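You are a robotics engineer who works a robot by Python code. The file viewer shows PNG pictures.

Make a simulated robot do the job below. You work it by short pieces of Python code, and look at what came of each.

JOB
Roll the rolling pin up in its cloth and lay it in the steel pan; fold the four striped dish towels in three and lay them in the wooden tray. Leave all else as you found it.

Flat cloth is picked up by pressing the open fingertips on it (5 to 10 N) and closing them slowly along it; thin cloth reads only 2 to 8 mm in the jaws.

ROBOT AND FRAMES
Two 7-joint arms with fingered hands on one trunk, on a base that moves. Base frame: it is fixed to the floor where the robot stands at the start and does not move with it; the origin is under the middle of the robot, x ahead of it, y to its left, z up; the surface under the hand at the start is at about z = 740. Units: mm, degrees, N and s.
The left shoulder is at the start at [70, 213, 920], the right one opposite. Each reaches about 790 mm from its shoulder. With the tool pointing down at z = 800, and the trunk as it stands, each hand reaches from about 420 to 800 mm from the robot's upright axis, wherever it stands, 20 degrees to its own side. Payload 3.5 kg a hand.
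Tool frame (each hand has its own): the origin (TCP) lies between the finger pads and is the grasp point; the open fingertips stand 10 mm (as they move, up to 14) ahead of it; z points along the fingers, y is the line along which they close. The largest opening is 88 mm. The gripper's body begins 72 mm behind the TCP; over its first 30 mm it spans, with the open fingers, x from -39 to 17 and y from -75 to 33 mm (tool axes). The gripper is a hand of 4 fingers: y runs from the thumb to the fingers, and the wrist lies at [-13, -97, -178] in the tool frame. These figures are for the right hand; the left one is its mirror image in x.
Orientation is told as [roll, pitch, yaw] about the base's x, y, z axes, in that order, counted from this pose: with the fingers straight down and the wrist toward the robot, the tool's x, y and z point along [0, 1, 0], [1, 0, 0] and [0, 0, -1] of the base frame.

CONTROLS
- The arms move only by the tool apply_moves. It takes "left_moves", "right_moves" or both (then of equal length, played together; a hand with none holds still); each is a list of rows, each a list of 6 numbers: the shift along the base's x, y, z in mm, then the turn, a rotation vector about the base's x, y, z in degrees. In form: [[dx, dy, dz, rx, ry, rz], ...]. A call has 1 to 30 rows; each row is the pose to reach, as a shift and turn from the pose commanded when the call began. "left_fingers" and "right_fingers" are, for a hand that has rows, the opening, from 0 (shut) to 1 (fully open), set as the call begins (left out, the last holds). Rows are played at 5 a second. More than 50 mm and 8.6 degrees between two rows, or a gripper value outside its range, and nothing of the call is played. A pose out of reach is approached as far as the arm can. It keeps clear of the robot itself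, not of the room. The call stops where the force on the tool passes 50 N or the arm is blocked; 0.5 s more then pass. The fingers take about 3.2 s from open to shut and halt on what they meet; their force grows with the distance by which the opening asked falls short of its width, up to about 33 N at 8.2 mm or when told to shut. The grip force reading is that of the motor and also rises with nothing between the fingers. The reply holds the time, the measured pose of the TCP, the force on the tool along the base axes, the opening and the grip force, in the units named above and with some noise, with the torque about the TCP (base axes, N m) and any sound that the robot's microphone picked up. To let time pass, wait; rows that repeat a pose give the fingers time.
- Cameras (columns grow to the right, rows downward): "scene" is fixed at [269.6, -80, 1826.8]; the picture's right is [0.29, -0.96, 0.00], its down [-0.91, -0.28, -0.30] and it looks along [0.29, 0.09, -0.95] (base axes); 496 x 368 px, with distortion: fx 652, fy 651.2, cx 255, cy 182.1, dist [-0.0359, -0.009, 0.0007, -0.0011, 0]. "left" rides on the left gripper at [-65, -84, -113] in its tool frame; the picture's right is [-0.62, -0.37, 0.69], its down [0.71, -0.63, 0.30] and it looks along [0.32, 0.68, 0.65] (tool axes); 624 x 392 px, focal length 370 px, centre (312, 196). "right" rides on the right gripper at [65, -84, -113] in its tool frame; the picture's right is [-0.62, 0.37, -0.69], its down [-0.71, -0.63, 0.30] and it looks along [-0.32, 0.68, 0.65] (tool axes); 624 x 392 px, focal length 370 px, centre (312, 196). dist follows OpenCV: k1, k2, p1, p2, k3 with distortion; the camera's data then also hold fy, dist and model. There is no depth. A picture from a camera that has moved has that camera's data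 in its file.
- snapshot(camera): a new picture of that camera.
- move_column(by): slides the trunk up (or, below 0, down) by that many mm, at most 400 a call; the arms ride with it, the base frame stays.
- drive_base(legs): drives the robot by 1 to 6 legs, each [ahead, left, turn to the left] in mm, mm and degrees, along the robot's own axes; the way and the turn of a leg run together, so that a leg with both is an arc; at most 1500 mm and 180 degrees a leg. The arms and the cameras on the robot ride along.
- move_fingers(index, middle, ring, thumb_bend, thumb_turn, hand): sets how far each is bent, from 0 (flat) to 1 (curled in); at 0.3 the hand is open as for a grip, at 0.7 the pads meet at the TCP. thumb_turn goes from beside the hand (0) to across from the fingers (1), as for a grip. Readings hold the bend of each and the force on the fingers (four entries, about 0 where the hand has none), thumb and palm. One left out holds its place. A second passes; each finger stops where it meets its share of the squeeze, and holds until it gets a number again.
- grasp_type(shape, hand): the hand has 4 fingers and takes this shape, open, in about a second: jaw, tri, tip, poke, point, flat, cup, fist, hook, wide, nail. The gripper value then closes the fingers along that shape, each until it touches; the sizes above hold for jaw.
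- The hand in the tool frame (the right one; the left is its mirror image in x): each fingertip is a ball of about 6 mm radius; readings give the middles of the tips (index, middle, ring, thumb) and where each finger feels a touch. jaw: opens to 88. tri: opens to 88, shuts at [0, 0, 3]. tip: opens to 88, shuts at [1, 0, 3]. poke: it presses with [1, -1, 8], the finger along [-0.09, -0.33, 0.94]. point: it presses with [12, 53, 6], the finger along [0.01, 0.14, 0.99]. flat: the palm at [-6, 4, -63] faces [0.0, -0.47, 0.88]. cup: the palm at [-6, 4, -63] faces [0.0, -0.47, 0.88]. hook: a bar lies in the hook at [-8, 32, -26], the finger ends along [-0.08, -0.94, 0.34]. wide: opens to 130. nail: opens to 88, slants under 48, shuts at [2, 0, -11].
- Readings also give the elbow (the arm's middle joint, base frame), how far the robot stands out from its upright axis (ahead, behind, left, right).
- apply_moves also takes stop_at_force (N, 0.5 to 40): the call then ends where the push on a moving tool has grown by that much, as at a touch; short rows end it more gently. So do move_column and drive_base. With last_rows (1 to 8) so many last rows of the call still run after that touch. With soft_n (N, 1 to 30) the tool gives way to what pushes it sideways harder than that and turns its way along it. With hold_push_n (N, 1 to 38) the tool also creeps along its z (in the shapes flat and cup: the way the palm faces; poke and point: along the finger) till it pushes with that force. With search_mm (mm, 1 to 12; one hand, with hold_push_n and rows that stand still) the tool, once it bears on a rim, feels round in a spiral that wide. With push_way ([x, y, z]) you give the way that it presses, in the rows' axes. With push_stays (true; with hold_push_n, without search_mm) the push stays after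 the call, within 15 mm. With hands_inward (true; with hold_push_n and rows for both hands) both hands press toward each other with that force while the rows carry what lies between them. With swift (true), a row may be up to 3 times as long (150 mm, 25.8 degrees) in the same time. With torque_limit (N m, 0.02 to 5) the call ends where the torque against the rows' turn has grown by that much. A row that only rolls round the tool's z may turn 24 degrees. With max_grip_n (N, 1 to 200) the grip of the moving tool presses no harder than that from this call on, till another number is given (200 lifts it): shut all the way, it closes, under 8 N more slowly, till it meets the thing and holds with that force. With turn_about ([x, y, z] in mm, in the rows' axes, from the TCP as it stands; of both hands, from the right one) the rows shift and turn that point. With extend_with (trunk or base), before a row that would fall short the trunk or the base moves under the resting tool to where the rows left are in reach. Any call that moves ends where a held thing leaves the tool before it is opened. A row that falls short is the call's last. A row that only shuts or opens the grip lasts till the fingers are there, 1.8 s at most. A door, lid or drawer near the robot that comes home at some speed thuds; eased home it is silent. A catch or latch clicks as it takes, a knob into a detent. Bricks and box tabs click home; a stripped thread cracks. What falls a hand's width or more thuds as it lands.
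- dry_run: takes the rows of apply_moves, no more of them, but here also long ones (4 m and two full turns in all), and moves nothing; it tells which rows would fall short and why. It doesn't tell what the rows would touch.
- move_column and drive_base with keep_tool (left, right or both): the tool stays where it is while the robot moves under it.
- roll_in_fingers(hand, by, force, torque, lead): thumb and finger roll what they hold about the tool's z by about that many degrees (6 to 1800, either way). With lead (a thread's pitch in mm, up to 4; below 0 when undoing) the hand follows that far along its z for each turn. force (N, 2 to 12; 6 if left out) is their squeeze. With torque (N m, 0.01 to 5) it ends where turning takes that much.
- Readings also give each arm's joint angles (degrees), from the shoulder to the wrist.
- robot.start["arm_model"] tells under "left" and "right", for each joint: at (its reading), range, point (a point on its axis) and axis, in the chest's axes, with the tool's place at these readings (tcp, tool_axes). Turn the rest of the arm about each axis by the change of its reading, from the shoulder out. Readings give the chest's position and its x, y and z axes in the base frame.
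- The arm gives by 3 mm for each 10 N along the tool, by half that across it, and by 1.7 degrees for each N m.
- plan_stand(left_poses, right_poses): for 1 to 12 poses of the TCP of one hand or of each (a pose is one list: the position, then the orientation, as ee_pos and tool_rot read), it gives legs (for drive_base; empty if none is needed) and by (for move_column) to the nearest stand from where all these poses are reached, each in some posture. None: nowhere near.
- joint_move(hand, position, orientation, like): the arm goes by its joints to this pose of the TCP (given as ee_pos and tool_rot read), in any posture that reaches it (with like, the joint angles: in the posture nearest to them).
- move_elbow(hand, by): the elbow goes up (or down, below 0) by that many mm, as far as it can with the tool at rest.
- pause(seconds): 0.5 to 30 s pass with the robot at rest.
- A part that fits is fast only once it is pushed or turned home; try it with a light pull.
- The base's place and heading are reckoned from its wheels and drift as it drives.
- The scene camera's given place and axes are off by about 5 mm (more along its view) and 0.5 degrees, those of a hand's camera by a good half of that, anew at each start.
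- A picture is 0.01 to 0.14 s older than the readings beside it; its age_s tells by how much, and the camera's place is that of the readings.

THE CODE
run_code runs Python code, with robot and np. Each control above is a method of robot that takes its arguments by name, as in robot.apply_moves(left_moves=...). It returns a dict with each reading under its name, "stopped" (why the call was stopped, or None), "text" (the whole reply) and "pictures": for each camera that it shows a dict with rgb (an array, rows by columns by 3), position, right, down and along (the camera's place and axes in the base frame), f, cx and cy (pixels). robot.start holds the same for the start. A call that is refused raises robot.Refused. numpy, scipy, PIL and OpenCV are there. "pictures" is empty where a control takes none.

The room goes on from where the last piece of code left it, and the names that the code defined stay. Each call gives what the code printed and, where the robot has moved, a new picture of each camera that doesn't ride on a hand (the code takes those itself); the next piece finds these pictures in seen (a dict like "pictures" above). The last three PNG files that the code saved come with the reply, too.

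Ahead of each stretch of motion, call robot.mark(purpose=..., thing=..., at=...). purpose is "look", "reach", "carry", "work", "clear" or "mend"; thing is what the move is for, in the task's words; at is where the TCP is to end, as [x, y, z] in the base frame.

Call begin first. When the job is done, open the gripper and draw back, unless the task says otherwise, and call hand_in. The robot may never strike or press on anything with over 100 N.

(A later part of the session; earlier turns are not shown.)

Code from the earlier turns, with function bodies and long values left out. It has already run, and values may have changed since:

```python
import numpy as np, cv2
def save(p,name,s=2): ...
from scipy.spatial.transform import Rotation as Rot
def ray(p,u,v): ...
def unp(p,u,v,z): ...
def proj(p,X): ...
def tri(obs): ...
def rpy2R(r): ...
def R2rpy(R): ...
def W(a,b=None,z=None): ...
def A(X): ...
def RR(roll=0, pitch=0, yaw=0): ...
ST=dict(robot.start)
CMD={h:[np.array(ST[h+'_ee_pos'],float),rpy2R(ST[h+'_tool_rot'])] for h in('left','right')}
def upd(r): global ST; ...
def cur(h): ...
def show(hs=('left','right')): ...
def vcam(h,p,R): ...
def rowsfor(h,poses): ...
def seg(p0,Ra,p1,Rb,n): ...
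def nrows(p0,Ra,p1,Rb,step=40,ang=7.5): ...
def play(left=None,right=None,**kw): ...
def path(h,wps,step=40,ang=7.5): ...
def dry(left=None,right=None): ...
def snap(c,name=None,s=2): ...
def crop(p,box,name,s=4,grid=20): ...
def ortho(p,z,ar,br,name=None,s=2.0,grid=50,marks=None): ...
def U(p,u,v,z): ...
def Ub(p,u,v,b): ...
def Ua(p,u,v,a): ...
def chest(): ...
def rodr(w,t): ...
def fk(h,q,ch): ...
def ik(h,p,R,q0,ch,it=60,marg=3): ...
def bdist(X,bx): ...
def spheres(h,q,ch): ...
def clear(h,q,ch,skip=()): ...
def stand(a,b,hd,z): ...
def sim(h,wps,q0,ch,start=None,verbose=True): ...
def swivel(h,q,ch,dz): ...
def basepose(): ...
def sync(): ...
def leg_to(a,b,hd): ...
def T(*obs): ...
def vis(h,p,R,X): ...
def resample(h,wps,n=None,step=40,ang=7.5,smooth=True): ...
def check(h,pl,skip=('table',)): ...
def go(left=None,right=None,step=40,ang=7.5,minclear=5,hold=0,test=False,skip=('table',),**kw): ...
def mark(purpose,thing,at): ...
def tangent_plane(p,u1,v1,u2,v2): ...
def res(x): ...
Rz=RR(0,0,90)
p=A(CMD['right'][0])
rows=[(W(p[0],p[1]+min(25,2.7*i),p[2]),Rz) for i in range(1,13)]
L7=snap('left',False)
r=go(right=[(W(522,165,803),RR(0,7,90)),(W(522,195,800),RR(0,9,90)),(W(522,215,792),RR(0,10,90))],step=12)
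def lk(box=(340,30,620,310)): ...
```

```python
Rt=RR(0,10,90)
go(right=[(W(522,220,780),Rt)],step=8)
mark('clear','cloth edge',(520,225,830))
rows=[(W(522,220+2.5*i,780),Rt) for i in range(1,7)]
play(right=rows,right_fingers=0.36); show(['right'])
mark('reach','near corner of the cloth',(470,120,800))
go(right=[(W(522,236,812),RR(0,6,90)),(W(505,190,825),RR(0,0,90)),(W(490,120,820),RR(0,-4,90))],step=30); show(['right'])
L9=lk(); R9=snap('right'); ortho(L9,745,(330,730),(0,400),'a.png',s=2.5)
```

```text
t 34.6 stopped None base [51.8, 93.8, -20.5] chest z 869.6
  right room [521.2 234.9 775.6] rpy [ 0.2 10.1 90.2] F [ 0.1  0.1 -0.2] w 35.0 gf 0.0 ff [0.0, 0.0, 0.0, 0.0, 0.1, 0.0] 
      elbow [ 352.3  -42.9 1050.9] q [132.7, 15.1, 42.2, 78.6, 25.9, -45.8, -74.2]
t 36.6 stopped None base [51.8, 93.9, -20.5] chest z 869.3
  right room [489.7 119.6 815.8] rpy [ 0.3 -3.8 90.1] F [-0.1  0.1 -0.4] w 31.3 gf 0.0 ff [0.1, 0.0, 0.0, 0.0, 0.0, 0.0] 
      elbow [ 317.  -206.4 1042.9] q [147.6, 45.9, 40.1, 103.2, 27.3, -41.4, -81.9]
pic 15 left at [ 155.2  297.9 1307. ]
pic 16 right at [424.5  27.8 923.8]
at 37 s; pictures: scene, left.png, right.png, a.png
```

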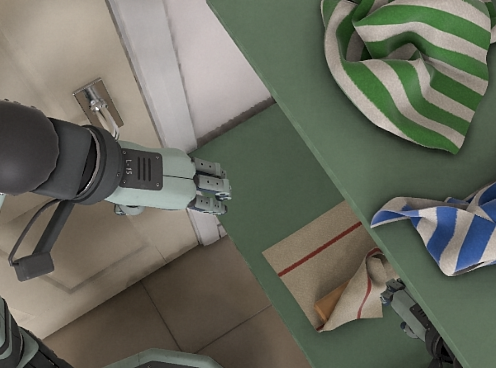

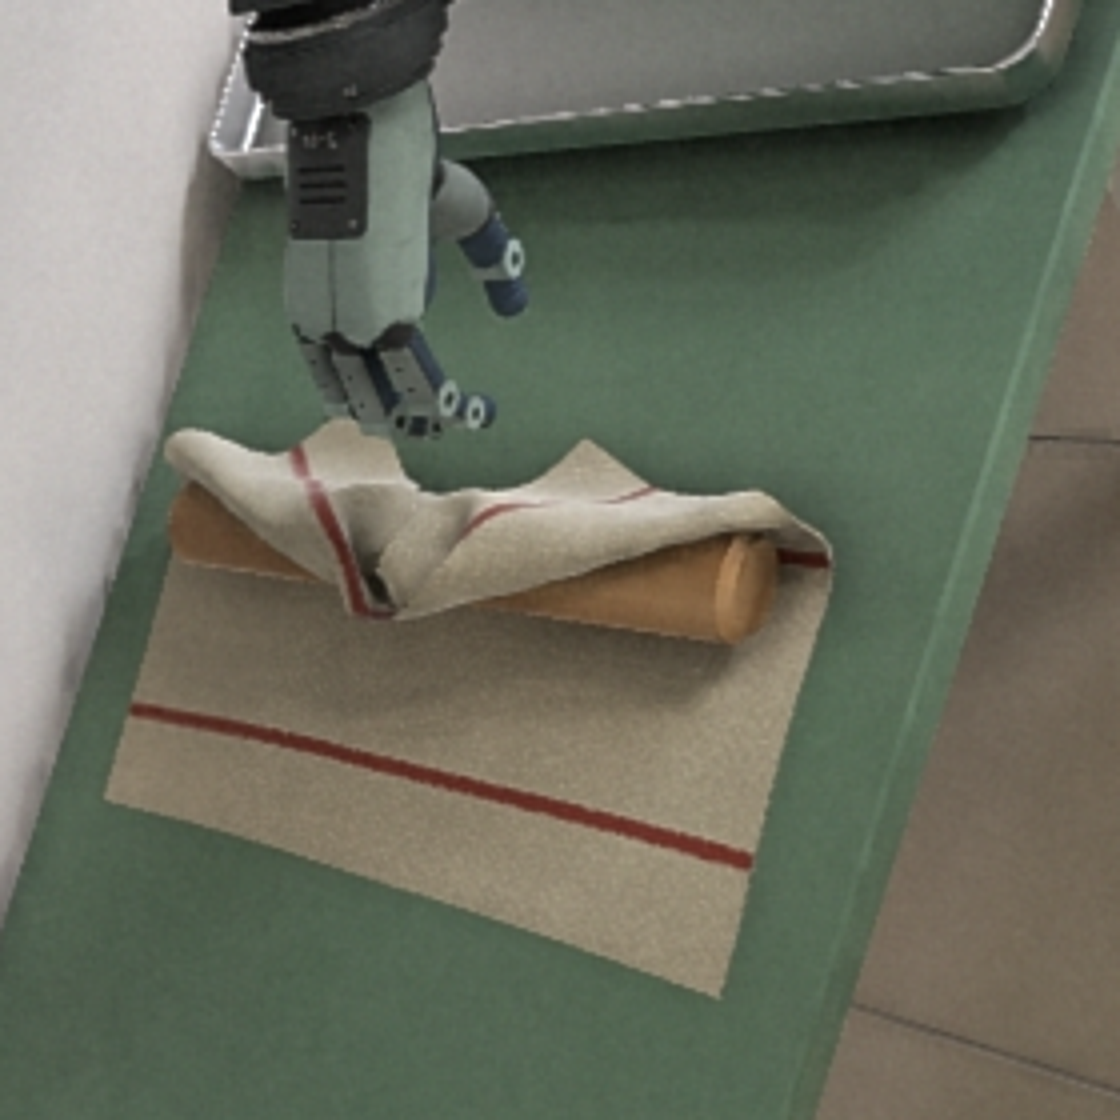

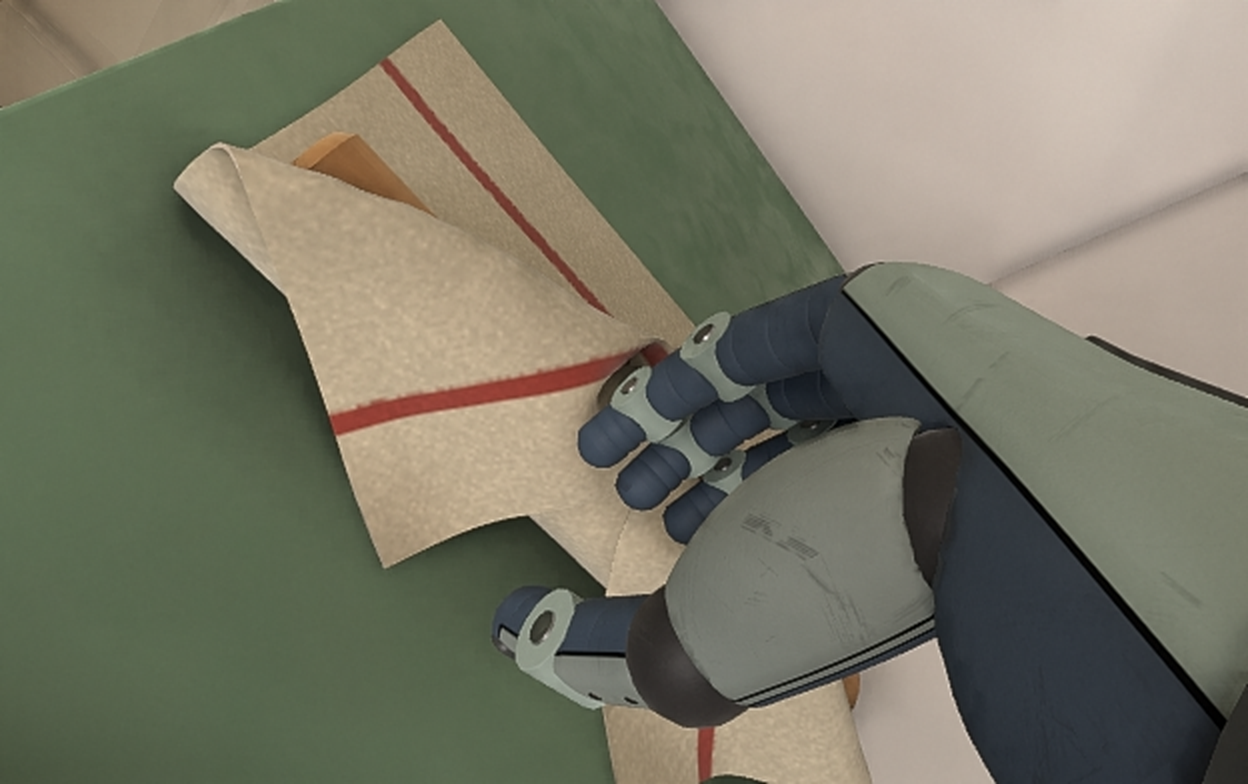

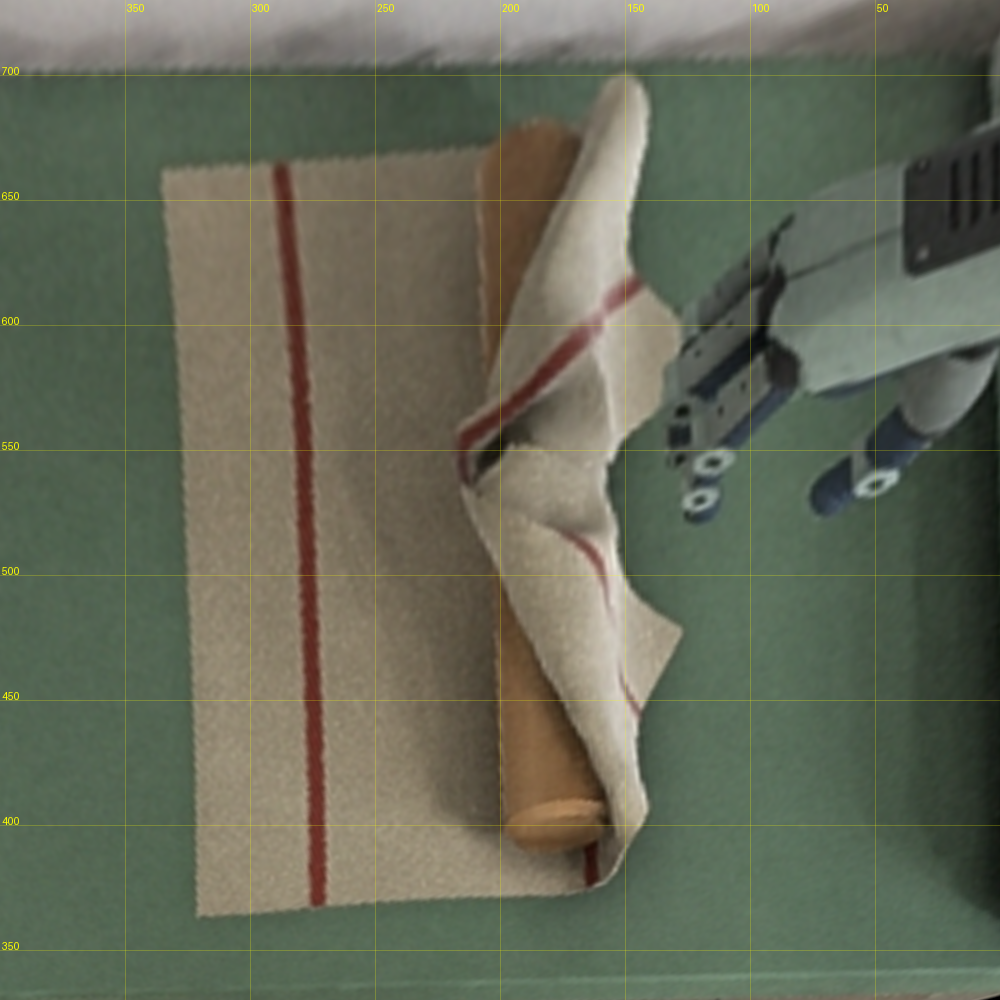

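```python
S9=seen['scene']
print(T((L9,486.6,139.6),(R9,192.5,284)),T((S9,383,316),(R9,192.5,284)),U(R9,192.5,284,741))
print('stripe end',T((L9,504,152),(R9,167,212)),T((S9,359,318),(R9,167,212)))
ortho(R9,742,(360,620),(60,260),'a.png',s=4,grid=20)
crop(S9,(280,220,440,368),'b.png',6,10)
```

```text
(array([482.9, 125. , 735.8]), [array([-0.6,  0. ]), array([-1.7, -0.4])]) (array([481.8, 109.3, 766. ]), [array([-4.3,  1.8]), array([11.2, 11. ])]) [482.2 122.7 741. ]
stripe end (array([445.7, 143.9, 740.7]), [array([-0.6,  0.1]), array([-1.7, -0.4])]) (array([447.9, 125.1, 772.8]), [array([-2.6,  2.1]), array([10.1,  6.4])])
at 37 s; pictures: a.png, b.png
```

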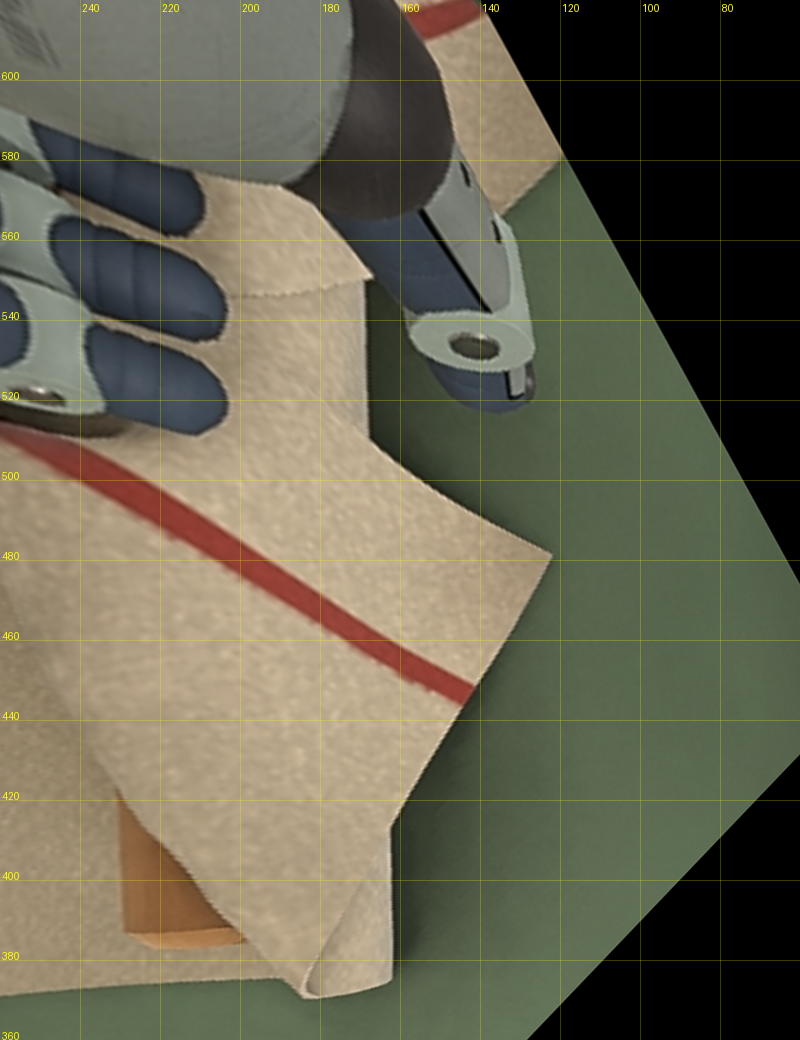

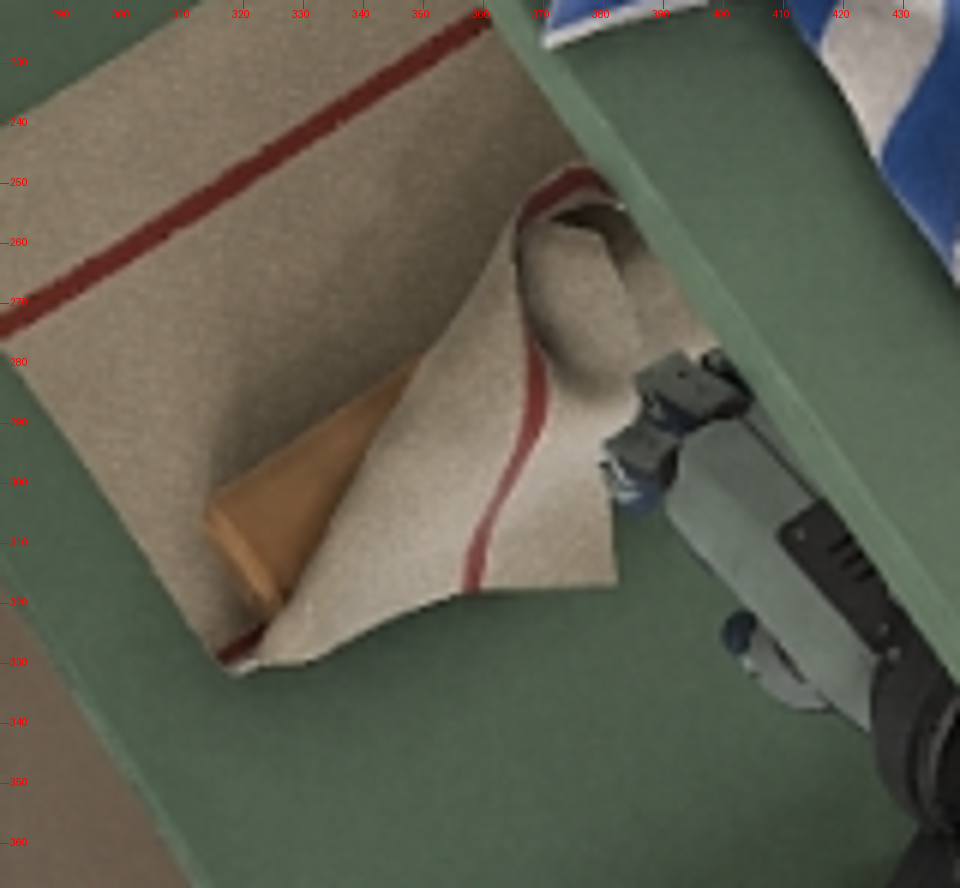

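```python
def pinch(h,a,b,z0,R,push=6,shift=(0,0),n=7,grip=22):
    """from just above: go down to touch, then close while pushing"""
    r=go(**{h:[(W(a,b,z0-8),R)]},step=5,stop_at_force=4,skip=('table','shelf') if z0>1000 else ('table',))
    p=A(CMD[h][0]); print('touch at',p,'stopped' if r['stopped'] else 'NO TOUCH')
    rows=[(W(p[0]+shift[0]*min(1,i/(n-2)),p[1]+shift[1]*min(1,i/(n-2)),p[2]),R) for i in range(1,n+1)]
    r=play(**{h:rows,h+'_fingers':0.0},hold_push_n=push,max_grip_n=grip); show([h]); return r
Rn=RR(0,0,5)
mark('reach','near corner of the cloth',(472,142,749))
go(right=[(W(474,128,795),RR(0,0,25)),(W(472,141,760),Rn)],ang=8.3,right_fingers=0.26)
mark('work','near corner of the cloth',(472,142,749))
pinch('right',472,142,749,Rn)
go(right=[(W(468,138,775),Rn),(W(450,145,810),RR(0,0,10))],step=18)
L10=lk(); R10=snap('right')
```

```text
STOPPED stopped in row 4 (right hand): the force on the tool changed by as much as was asked; the commanded pose now lies on the row's line, as far along as the tool got
touch at [471.4 141.2 748.3] stopped
t 42.4 stopped None base [51.8, 93.9, -20.5] chest z 869.3
  right room [471.3 141.7 748.4] rpy [0.  0.  4.9] F [-0.8  0.5  5.5] w 0.0 gf 21.5 ff [0.0, 0.1, 0.0, 0.0, 0.0, 0.0] 
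      elbow [ 305.1  -72.8 1100.8] q [147.3, 17.6, 45.9, 123.0, 57.8, 0.0, 20.0]
pic 17 left at [ 154.6  298.3 1307.1]
pic 18 right at [355.3 193.5 919.6]
at 44 s; pictures: scene, left.png, right.png
```

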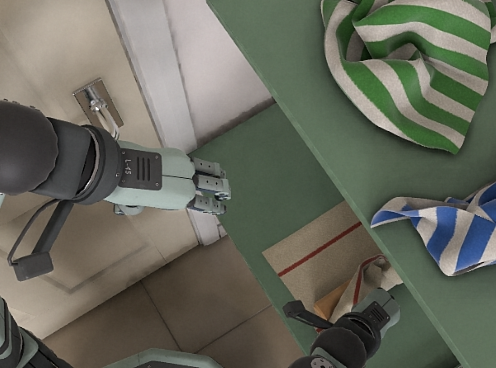

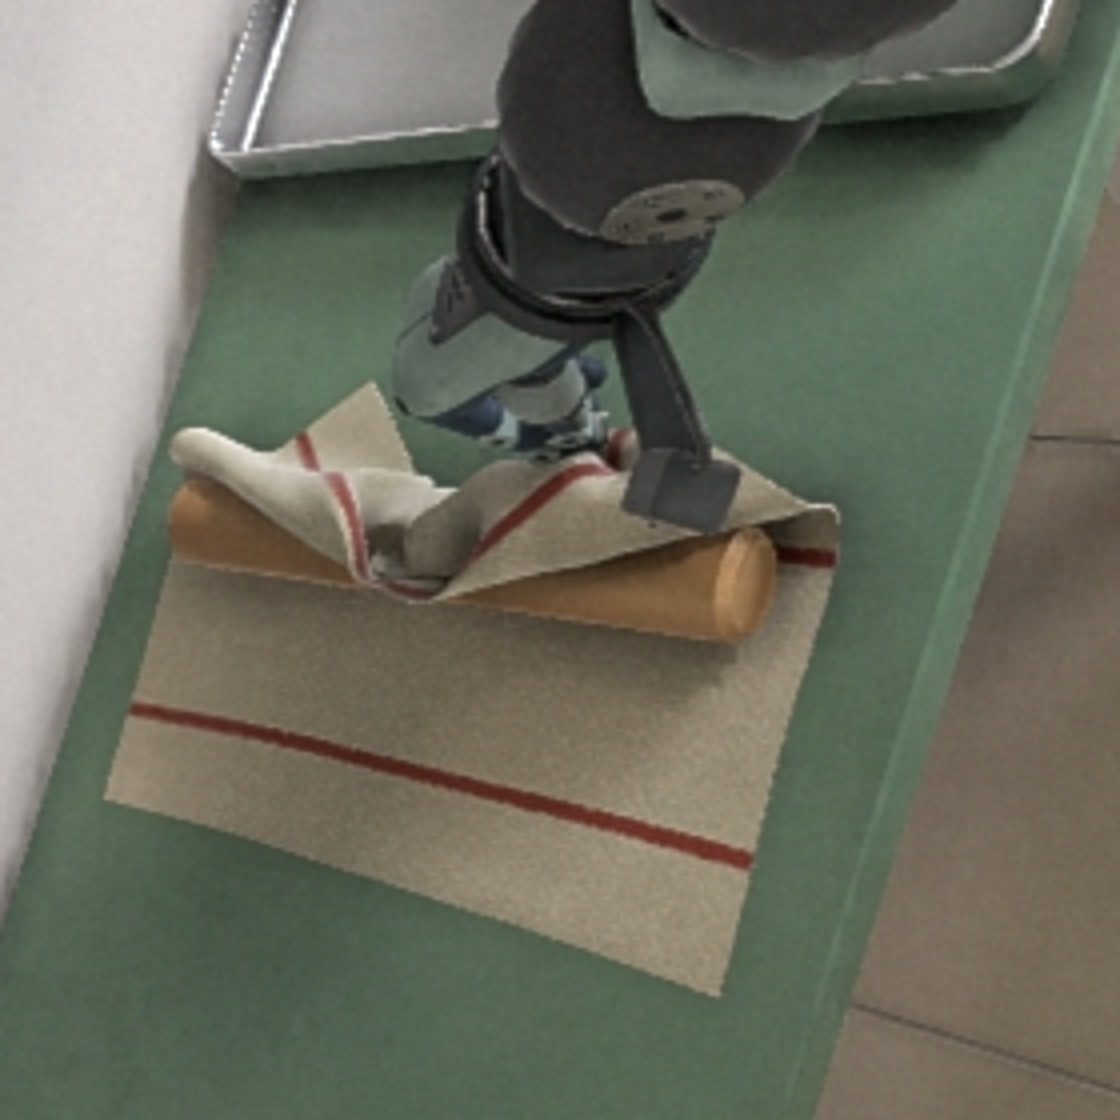

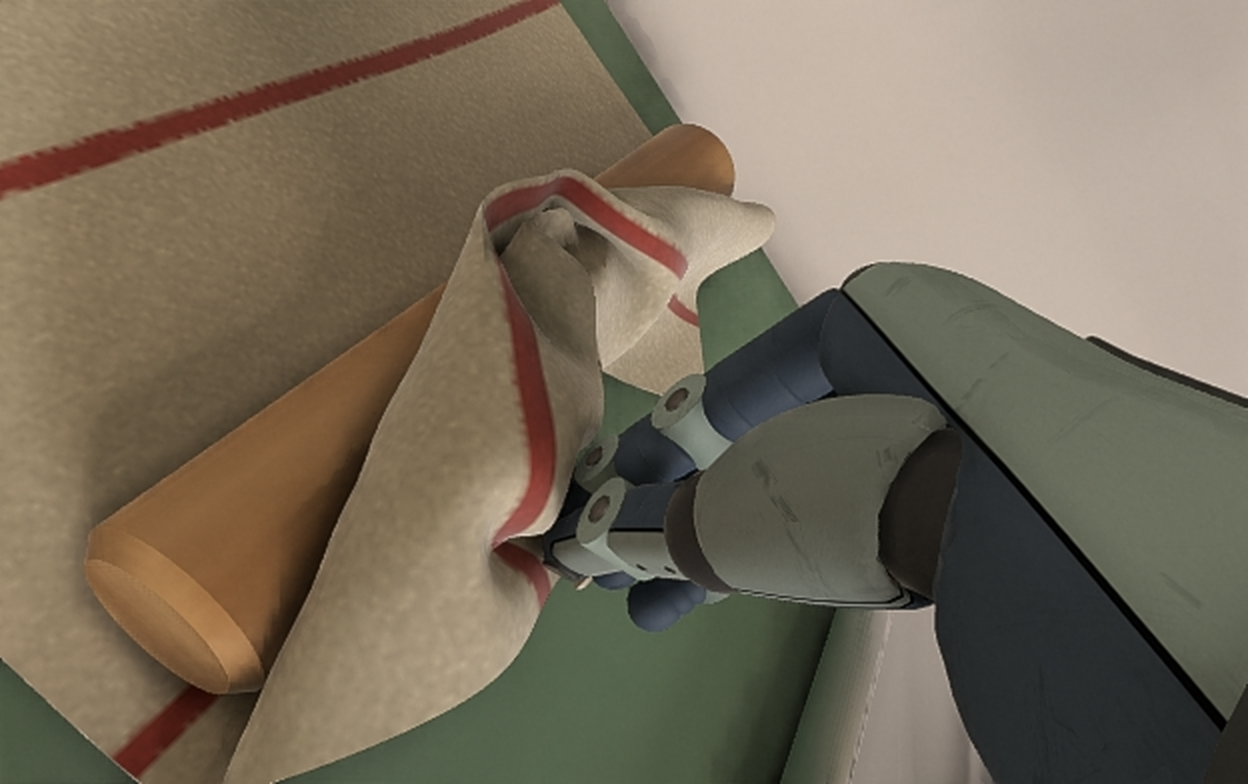

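```python
Rn=RR(0,0,10)
mark('work','near corner of the cloth over the pin',(388,250,758))
go(right=[(W(425,165,828),Rn),(W(398,205,818),Rn),(W(389,238,785),Rn),(W(388,248,760),Rn)],step=18); show(['right'])
L11=lk(); R11=snap('right')
```

```text
t 46.7 stopped None base [51.8, 93.9, -20.5] chest z 869.1
  right room [387.4 247.6 755.7] rpy [ 0.1 -0.2  9.9] F [ 0.2 -0.1  1. ] w 0.0 gf 21.6 ff [0.0, 0.0, 0.1, 0.0, 0.0, 0.0] 
      elbow [ 261.1   19.2 1114. ] q [148.9, -1.6, 58.9, 118.3, 58.4, -8.6, 33.8]
pic 19 left at [ 154.   298.7 1307. ]
pic 20 right at [292.8 296.6 869.4]
at 47 s; pictures: scene, left.png, right.png
```

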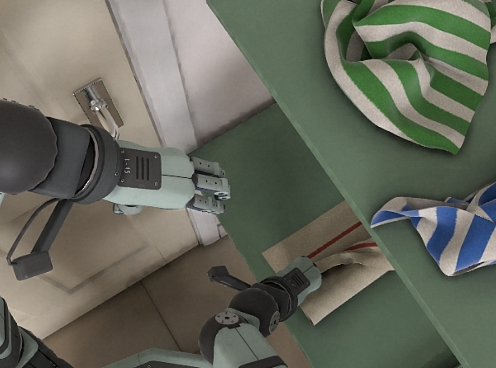

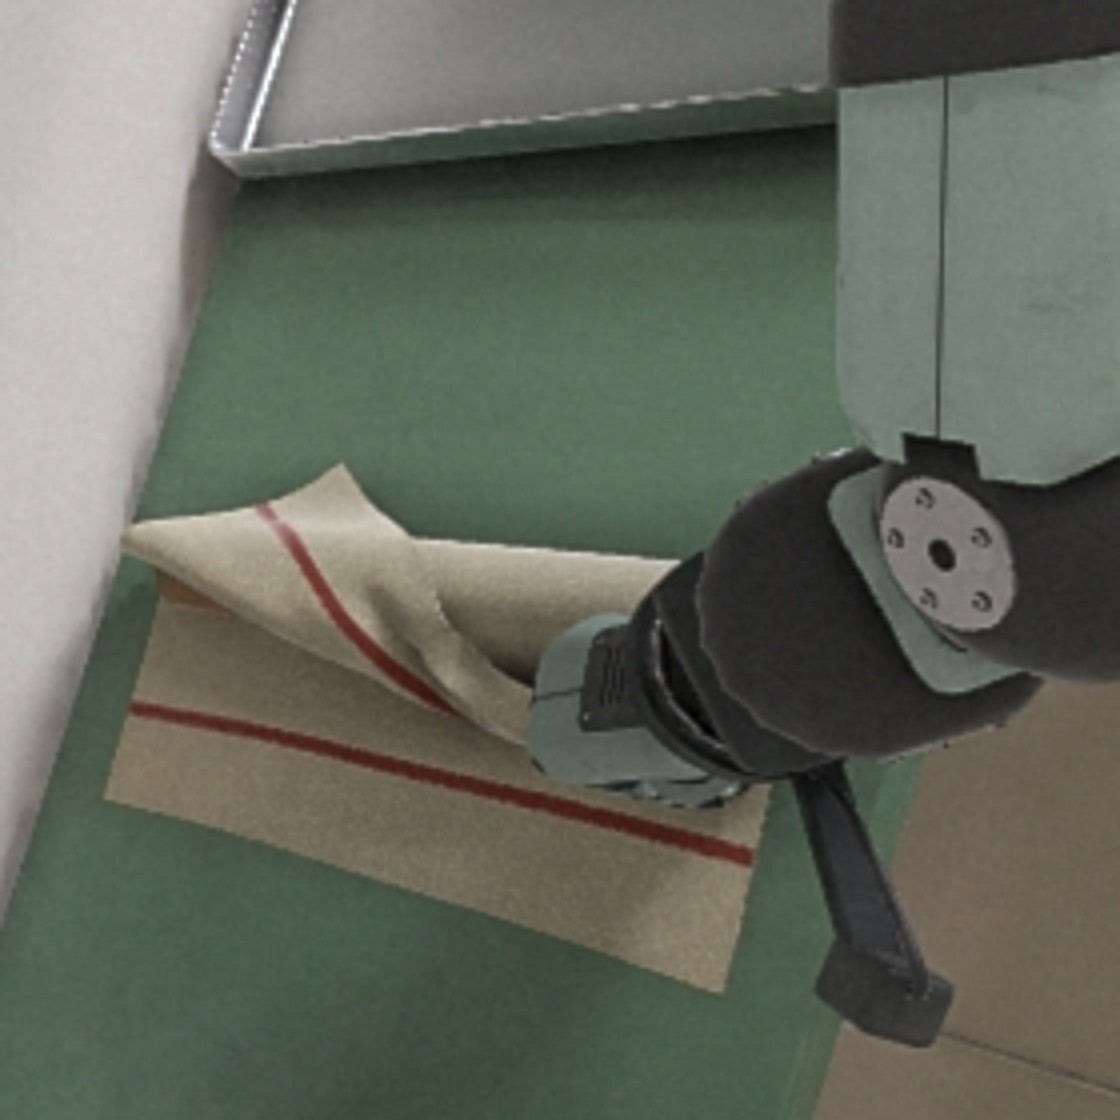

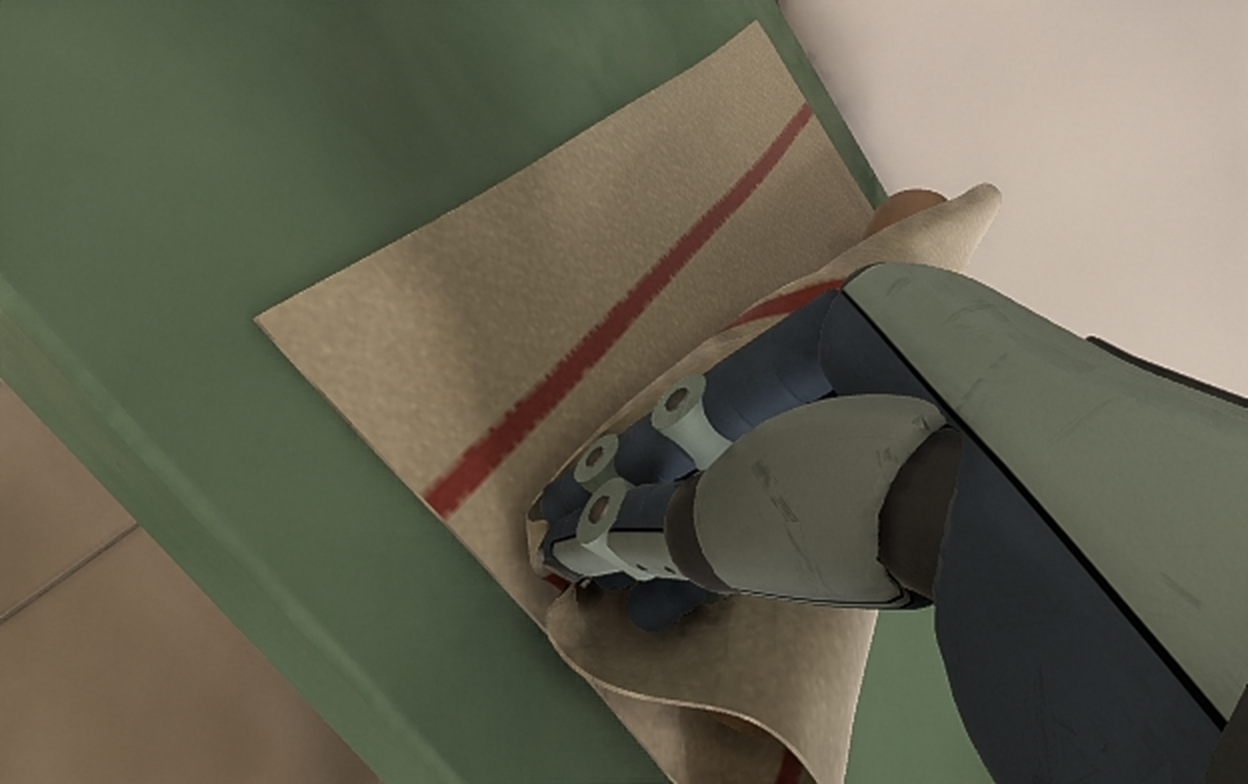

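```python
def play(left=None,right=None,**kw):
    n=max(len(left or []),len(right or []))
    a={}
    for h,l in (('left',left),('right',right)):
        if l:
            l=list(l)+[l[-1]]*(n-len(l)); a[h+'_moves']=rowsfor(h,l)
    r=upd(robot.apply_moves(**a,**kw))
    for h,l in (('left',left),('right',right)):
        if l:
            p,R=cur(h); F=np.array(ST[h+'_contact_force']); d=np.linalg.norm(p-l[-1][0])
            da=np.degrees(Rot.from_matrix(R@l[-1][1].T).magnitude())
            if r['stopped'] or kw.get('hold_push_n') or kw.get('soft_n') or d>8: CMD[h]=[p-0.5*F*(np.linalg.norm(F)>2),R if da>1 else l[-1][1]]
            elif d>1.8 and np.linalg.norm(F)<1.5: CMD[h]=[p,R if da>1 else l[-1][1]]
            else: CMD[h]=[np.array(l[-1][0],float),l[-1][1]]
    return r
CMD['right'][0]=cur('right')[0]
mark('clear','near corner of the cloth',(390,250,800))
play(right=[tuple(CMD['right'])],right_fingers=0.26)
go(right=[(W(390,252,790),Rn),(W(420,235,820),Rn)],step=25)
mark('reach','far corner of the cloth',(590,150,800))
go(right=[(W(520,170,825),RR(0,0,15)),(W(555,130,815),RR(0,0,20))],step=35); show(['right'])
L12=lk(); R12=snap('right')
```

```text
t 50.9 stopped None base [51.8, 93.9, -20.5] chest z 869.2
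  right room [555.  128.3 814.2] rpy [ 0.3  0.1 19.8] F [ 0.1 -0.  -0.4] w 23.5 gf 0.0 ff [0.1, 0.1, 0.1, 0.0, 0.1, 0.0] 
      elbow [ 305.2 -119.5 1095. ] q [150.1, 25.9, 38.8, 103.6, 46.9, -11.3, -16.3]
pic 21 left at [ 154.8  297.4 1307.1]
pic 22 right at [453.8 160.7 928.4]
at 51 s; pictures: scene, left.png, right.png
```

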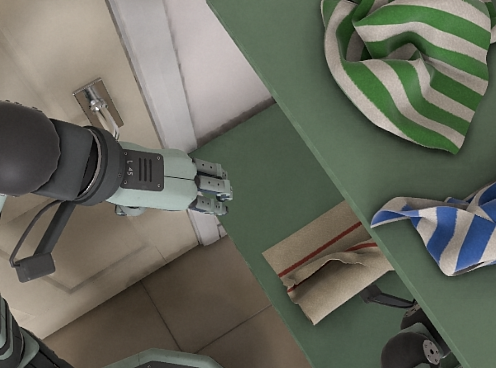

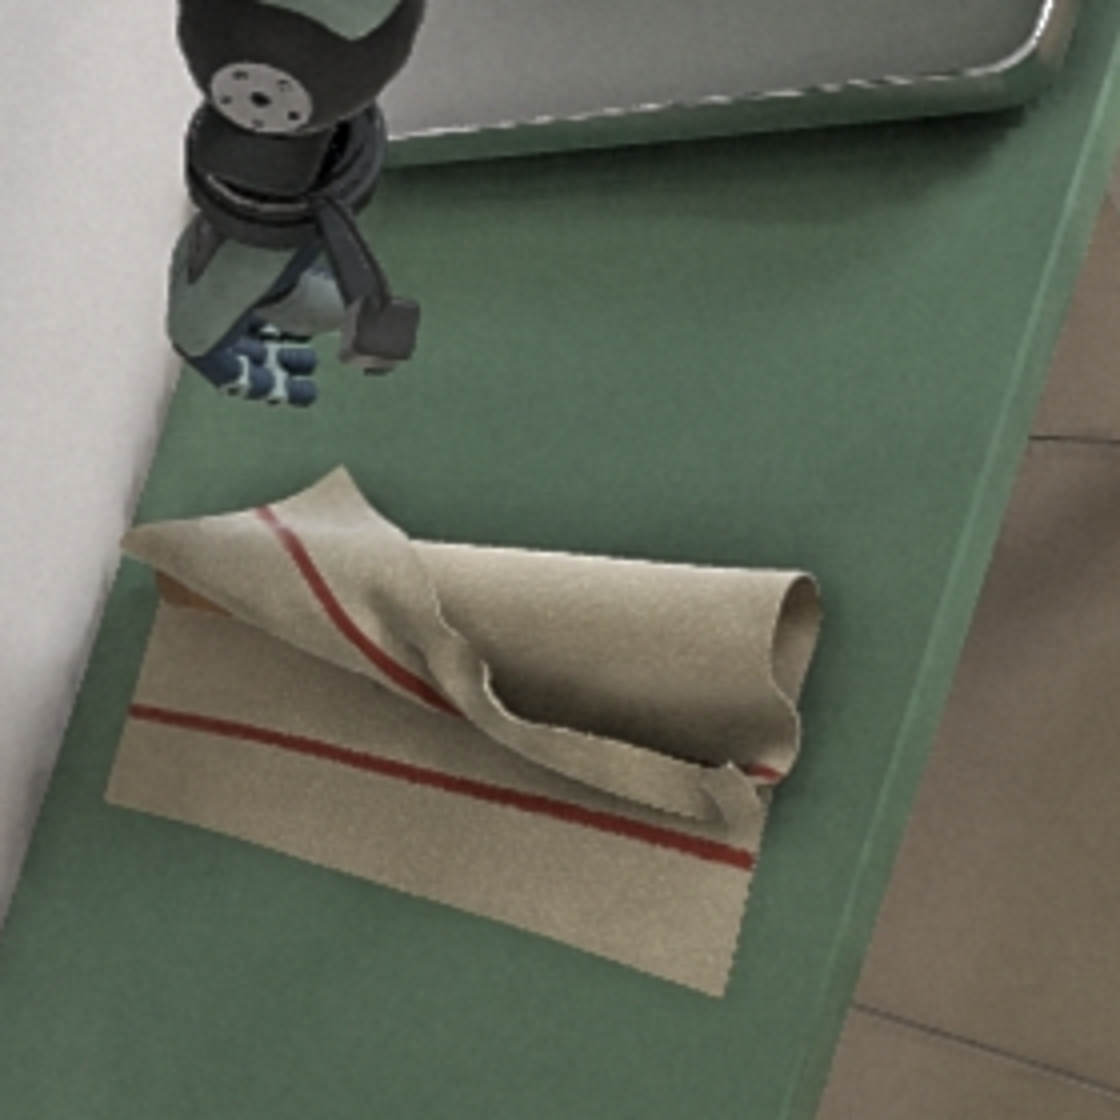

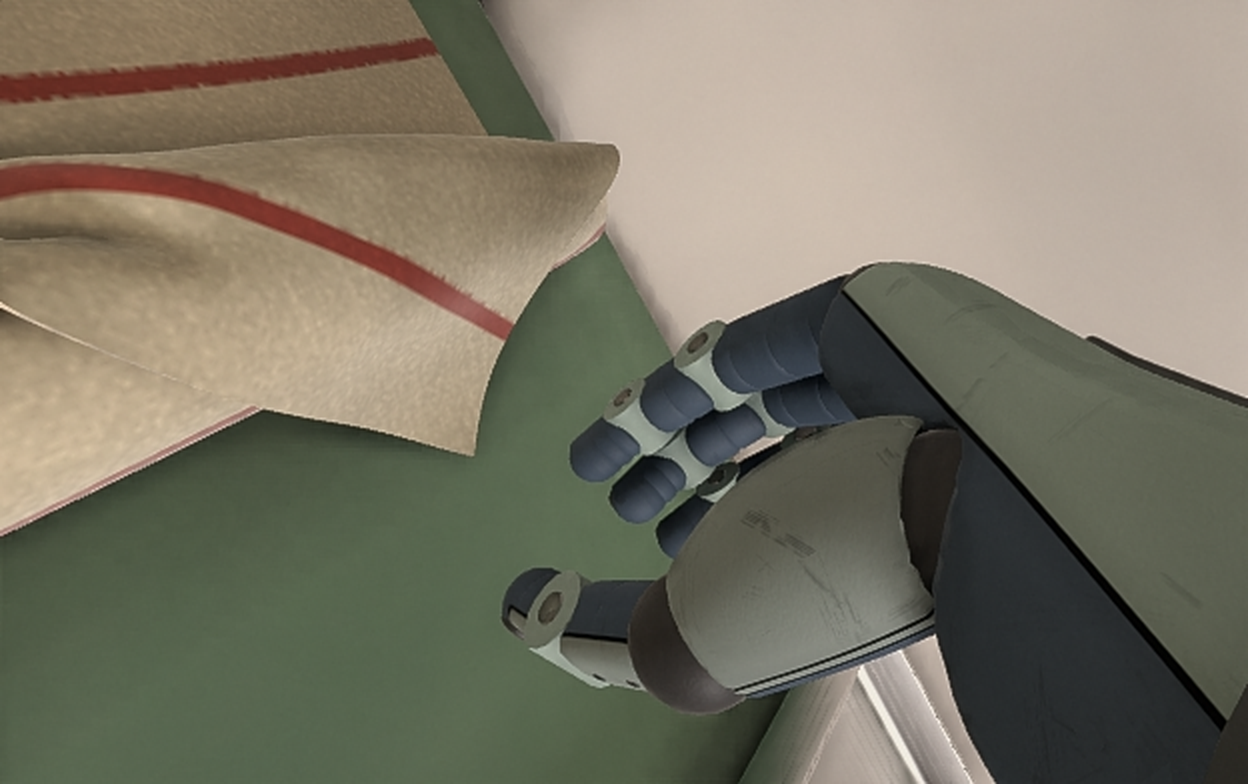

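```python
def cx(x,y,box=(340,30),s=4): return (box[0]+(x+.5)/s-.5,box[1]+(y+.5)/s-.5)
def h2(x,y): return (x/2-.25,y/2-.25)
print('corner',T((L12,*cx(342,466)),(R12,*h2(475,456))))
print('stripe end',T((L12,*cx(262,507)),(R12,*h2(511,335))))
print('fold tip',T((L12,*cx(122,543)),(R12,*h2(616,148))))
print('edge',T((L12,*cx(440,615)),(R12,*h2(0,305))))
ortho(L12,760,(330,730),(100,400),'a.png',s=2.5)
```

```text
corner (array([595.8, 148. , 735.6]), [array([-0.3, -0. ]), array([-0.6,  0.4])])
stripe end (array([619. , 177. , 752.5]), [array([-0.,  0.]), array([ 0., -0.])])
fold tip (array([657.3, 214.2, 795.5]), [array([-0.,  0.]), array([ 0., -0.])])
edge (array([494.5, 214.3, 776.1]), [array([ 0., -0.]), array([ 0.2, -0.2])])
at 51 s; pictures: a.png
```

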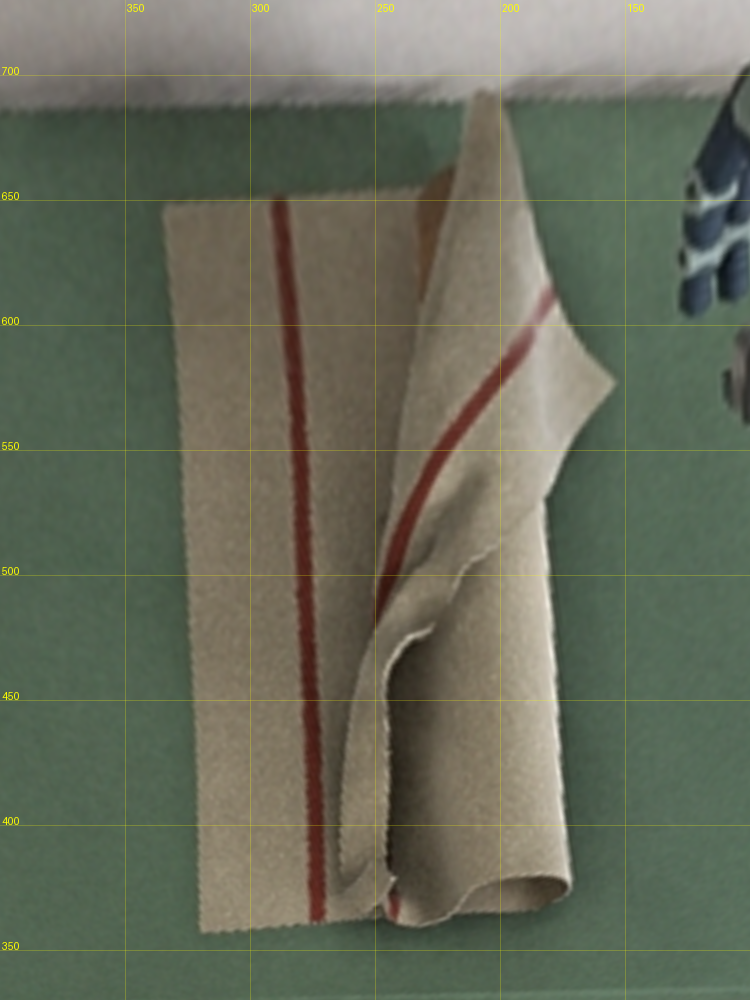

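```python
Rn=RR(0,0,5)
mark('reach','far corner of the cloth',(592,164,749))
go(right=[(W(588,155,775),Rn),(W(592,164,762),Rn)],step=25,right_fingers=0.24)
mark('work','far corner of the cloth over the pin',(645,268,758))
pinch('right',592,164,749,Rn)
go(right=[(W(594,160,775),Rn),(W(608,170,815),RR(0,-5,10))],step=18); show(['right'])
L13=lk(); R13=snap('right')
```

```text
STOPPED stopped in row 5 (right hand): the force on the tool changed by as much as was asked; the commanded pose now lies on the row's line, as far along as the tool got
touch at [593.1 164.3 747.5] stopped
t 57.2 stopped None base [51.8, 93.9, -20.5] chest z 868.9
  right room [592.5 164.5 748. ] rpy [0.3 0.1 4.9] F [ 0.  -0.8  5.4] w 0.0 gf 21.9 ff [0.0, 1.1, 0.1, 0.0, 0.1, 0.0] 
      elbow [ 341.2  -40.9 1064. ] q [136.3, 13.7, 38.1, 92.4, 49.6, -6.0, -0.3]
t 58.8 stopped None base [51.8, 93.9, -20.5] chest z 868.9
  right room [607.7 169.7 814.2] rpy [ 0.2 -4.6  9.8] F [-0.1  0.1 -0.3] w 0.0 gf 21.9 ff [0.1, 0.1, 0.0, 0.0, 0.1, 0.1] 
      elbow [ 320.8  -51.  1085.9] q [142.4, 14.1, 37.9, 89.0, 48.0, -9.6, -7.7]
pic 23 left at [ 154.6  298.3 1307.1]
pic 24 right at [504.5 217.4 921.1]
at 59 s; pictures: scene, left.png, right.png
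```

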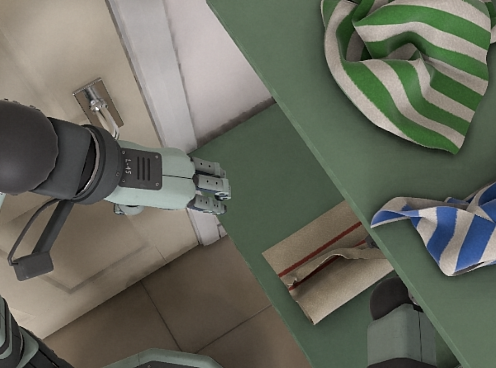

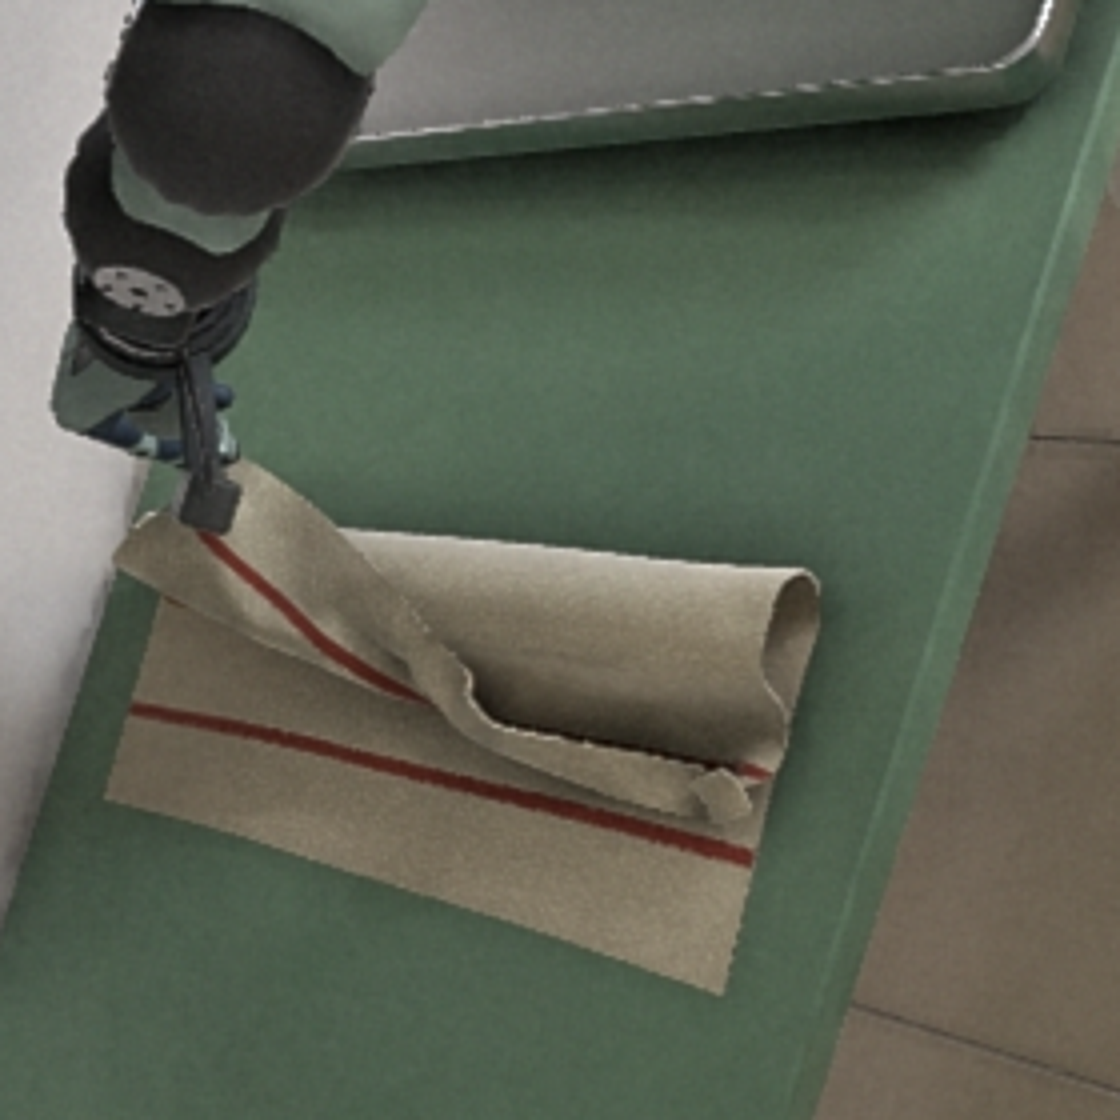

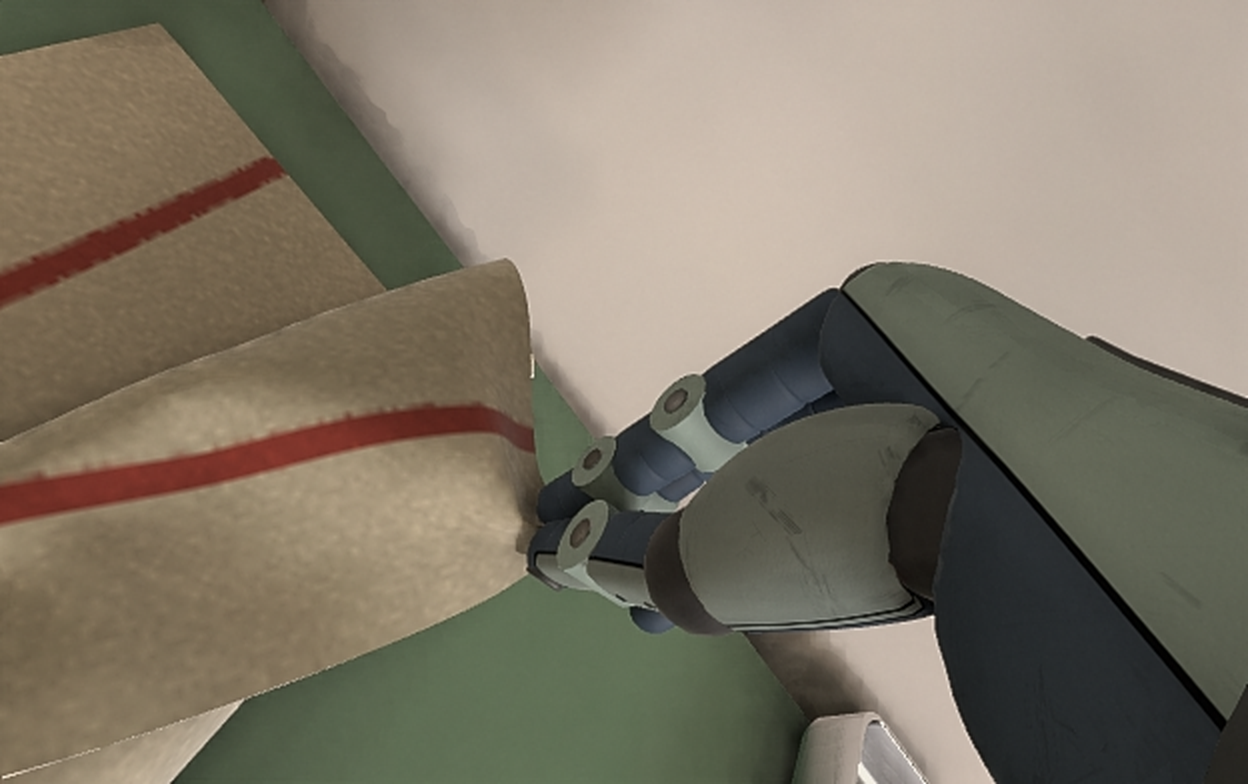

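```python
Rf=RR(0,-15,15)
go(right=[(W(625,205,848),RR(0,-10,12)),(W(640,250,830),Rf),(W(646,280,790),Rf),(W(646,283,762),Rf)],step=20); show(['right'])
L14=lk(); R14=snap('right')
```

```text
t 61.3 stopped None base [51.8, 93.9, -20.5] chest z 868.9
  right room [645.1 283.1 760.5] rpy [  0.5 -14.9  14.6] F [ 0.2  0.5 -0.1] w 0.0 gf 21.8 ff [0.0, 0.0, 0.1, 0.0, 0.0, 0.0] 
      elbow [ 343.7   40.5 1029.2] q [127.1, -1.0, 37.3, 72.6, 40.7, 1.6, -5.0]
pic 25 left at [ 154.   298.4 1307.2]
pic 26 right at [521.2 316.8 849.7]
at 61 s; pictures: scene, left.png, right.png
```

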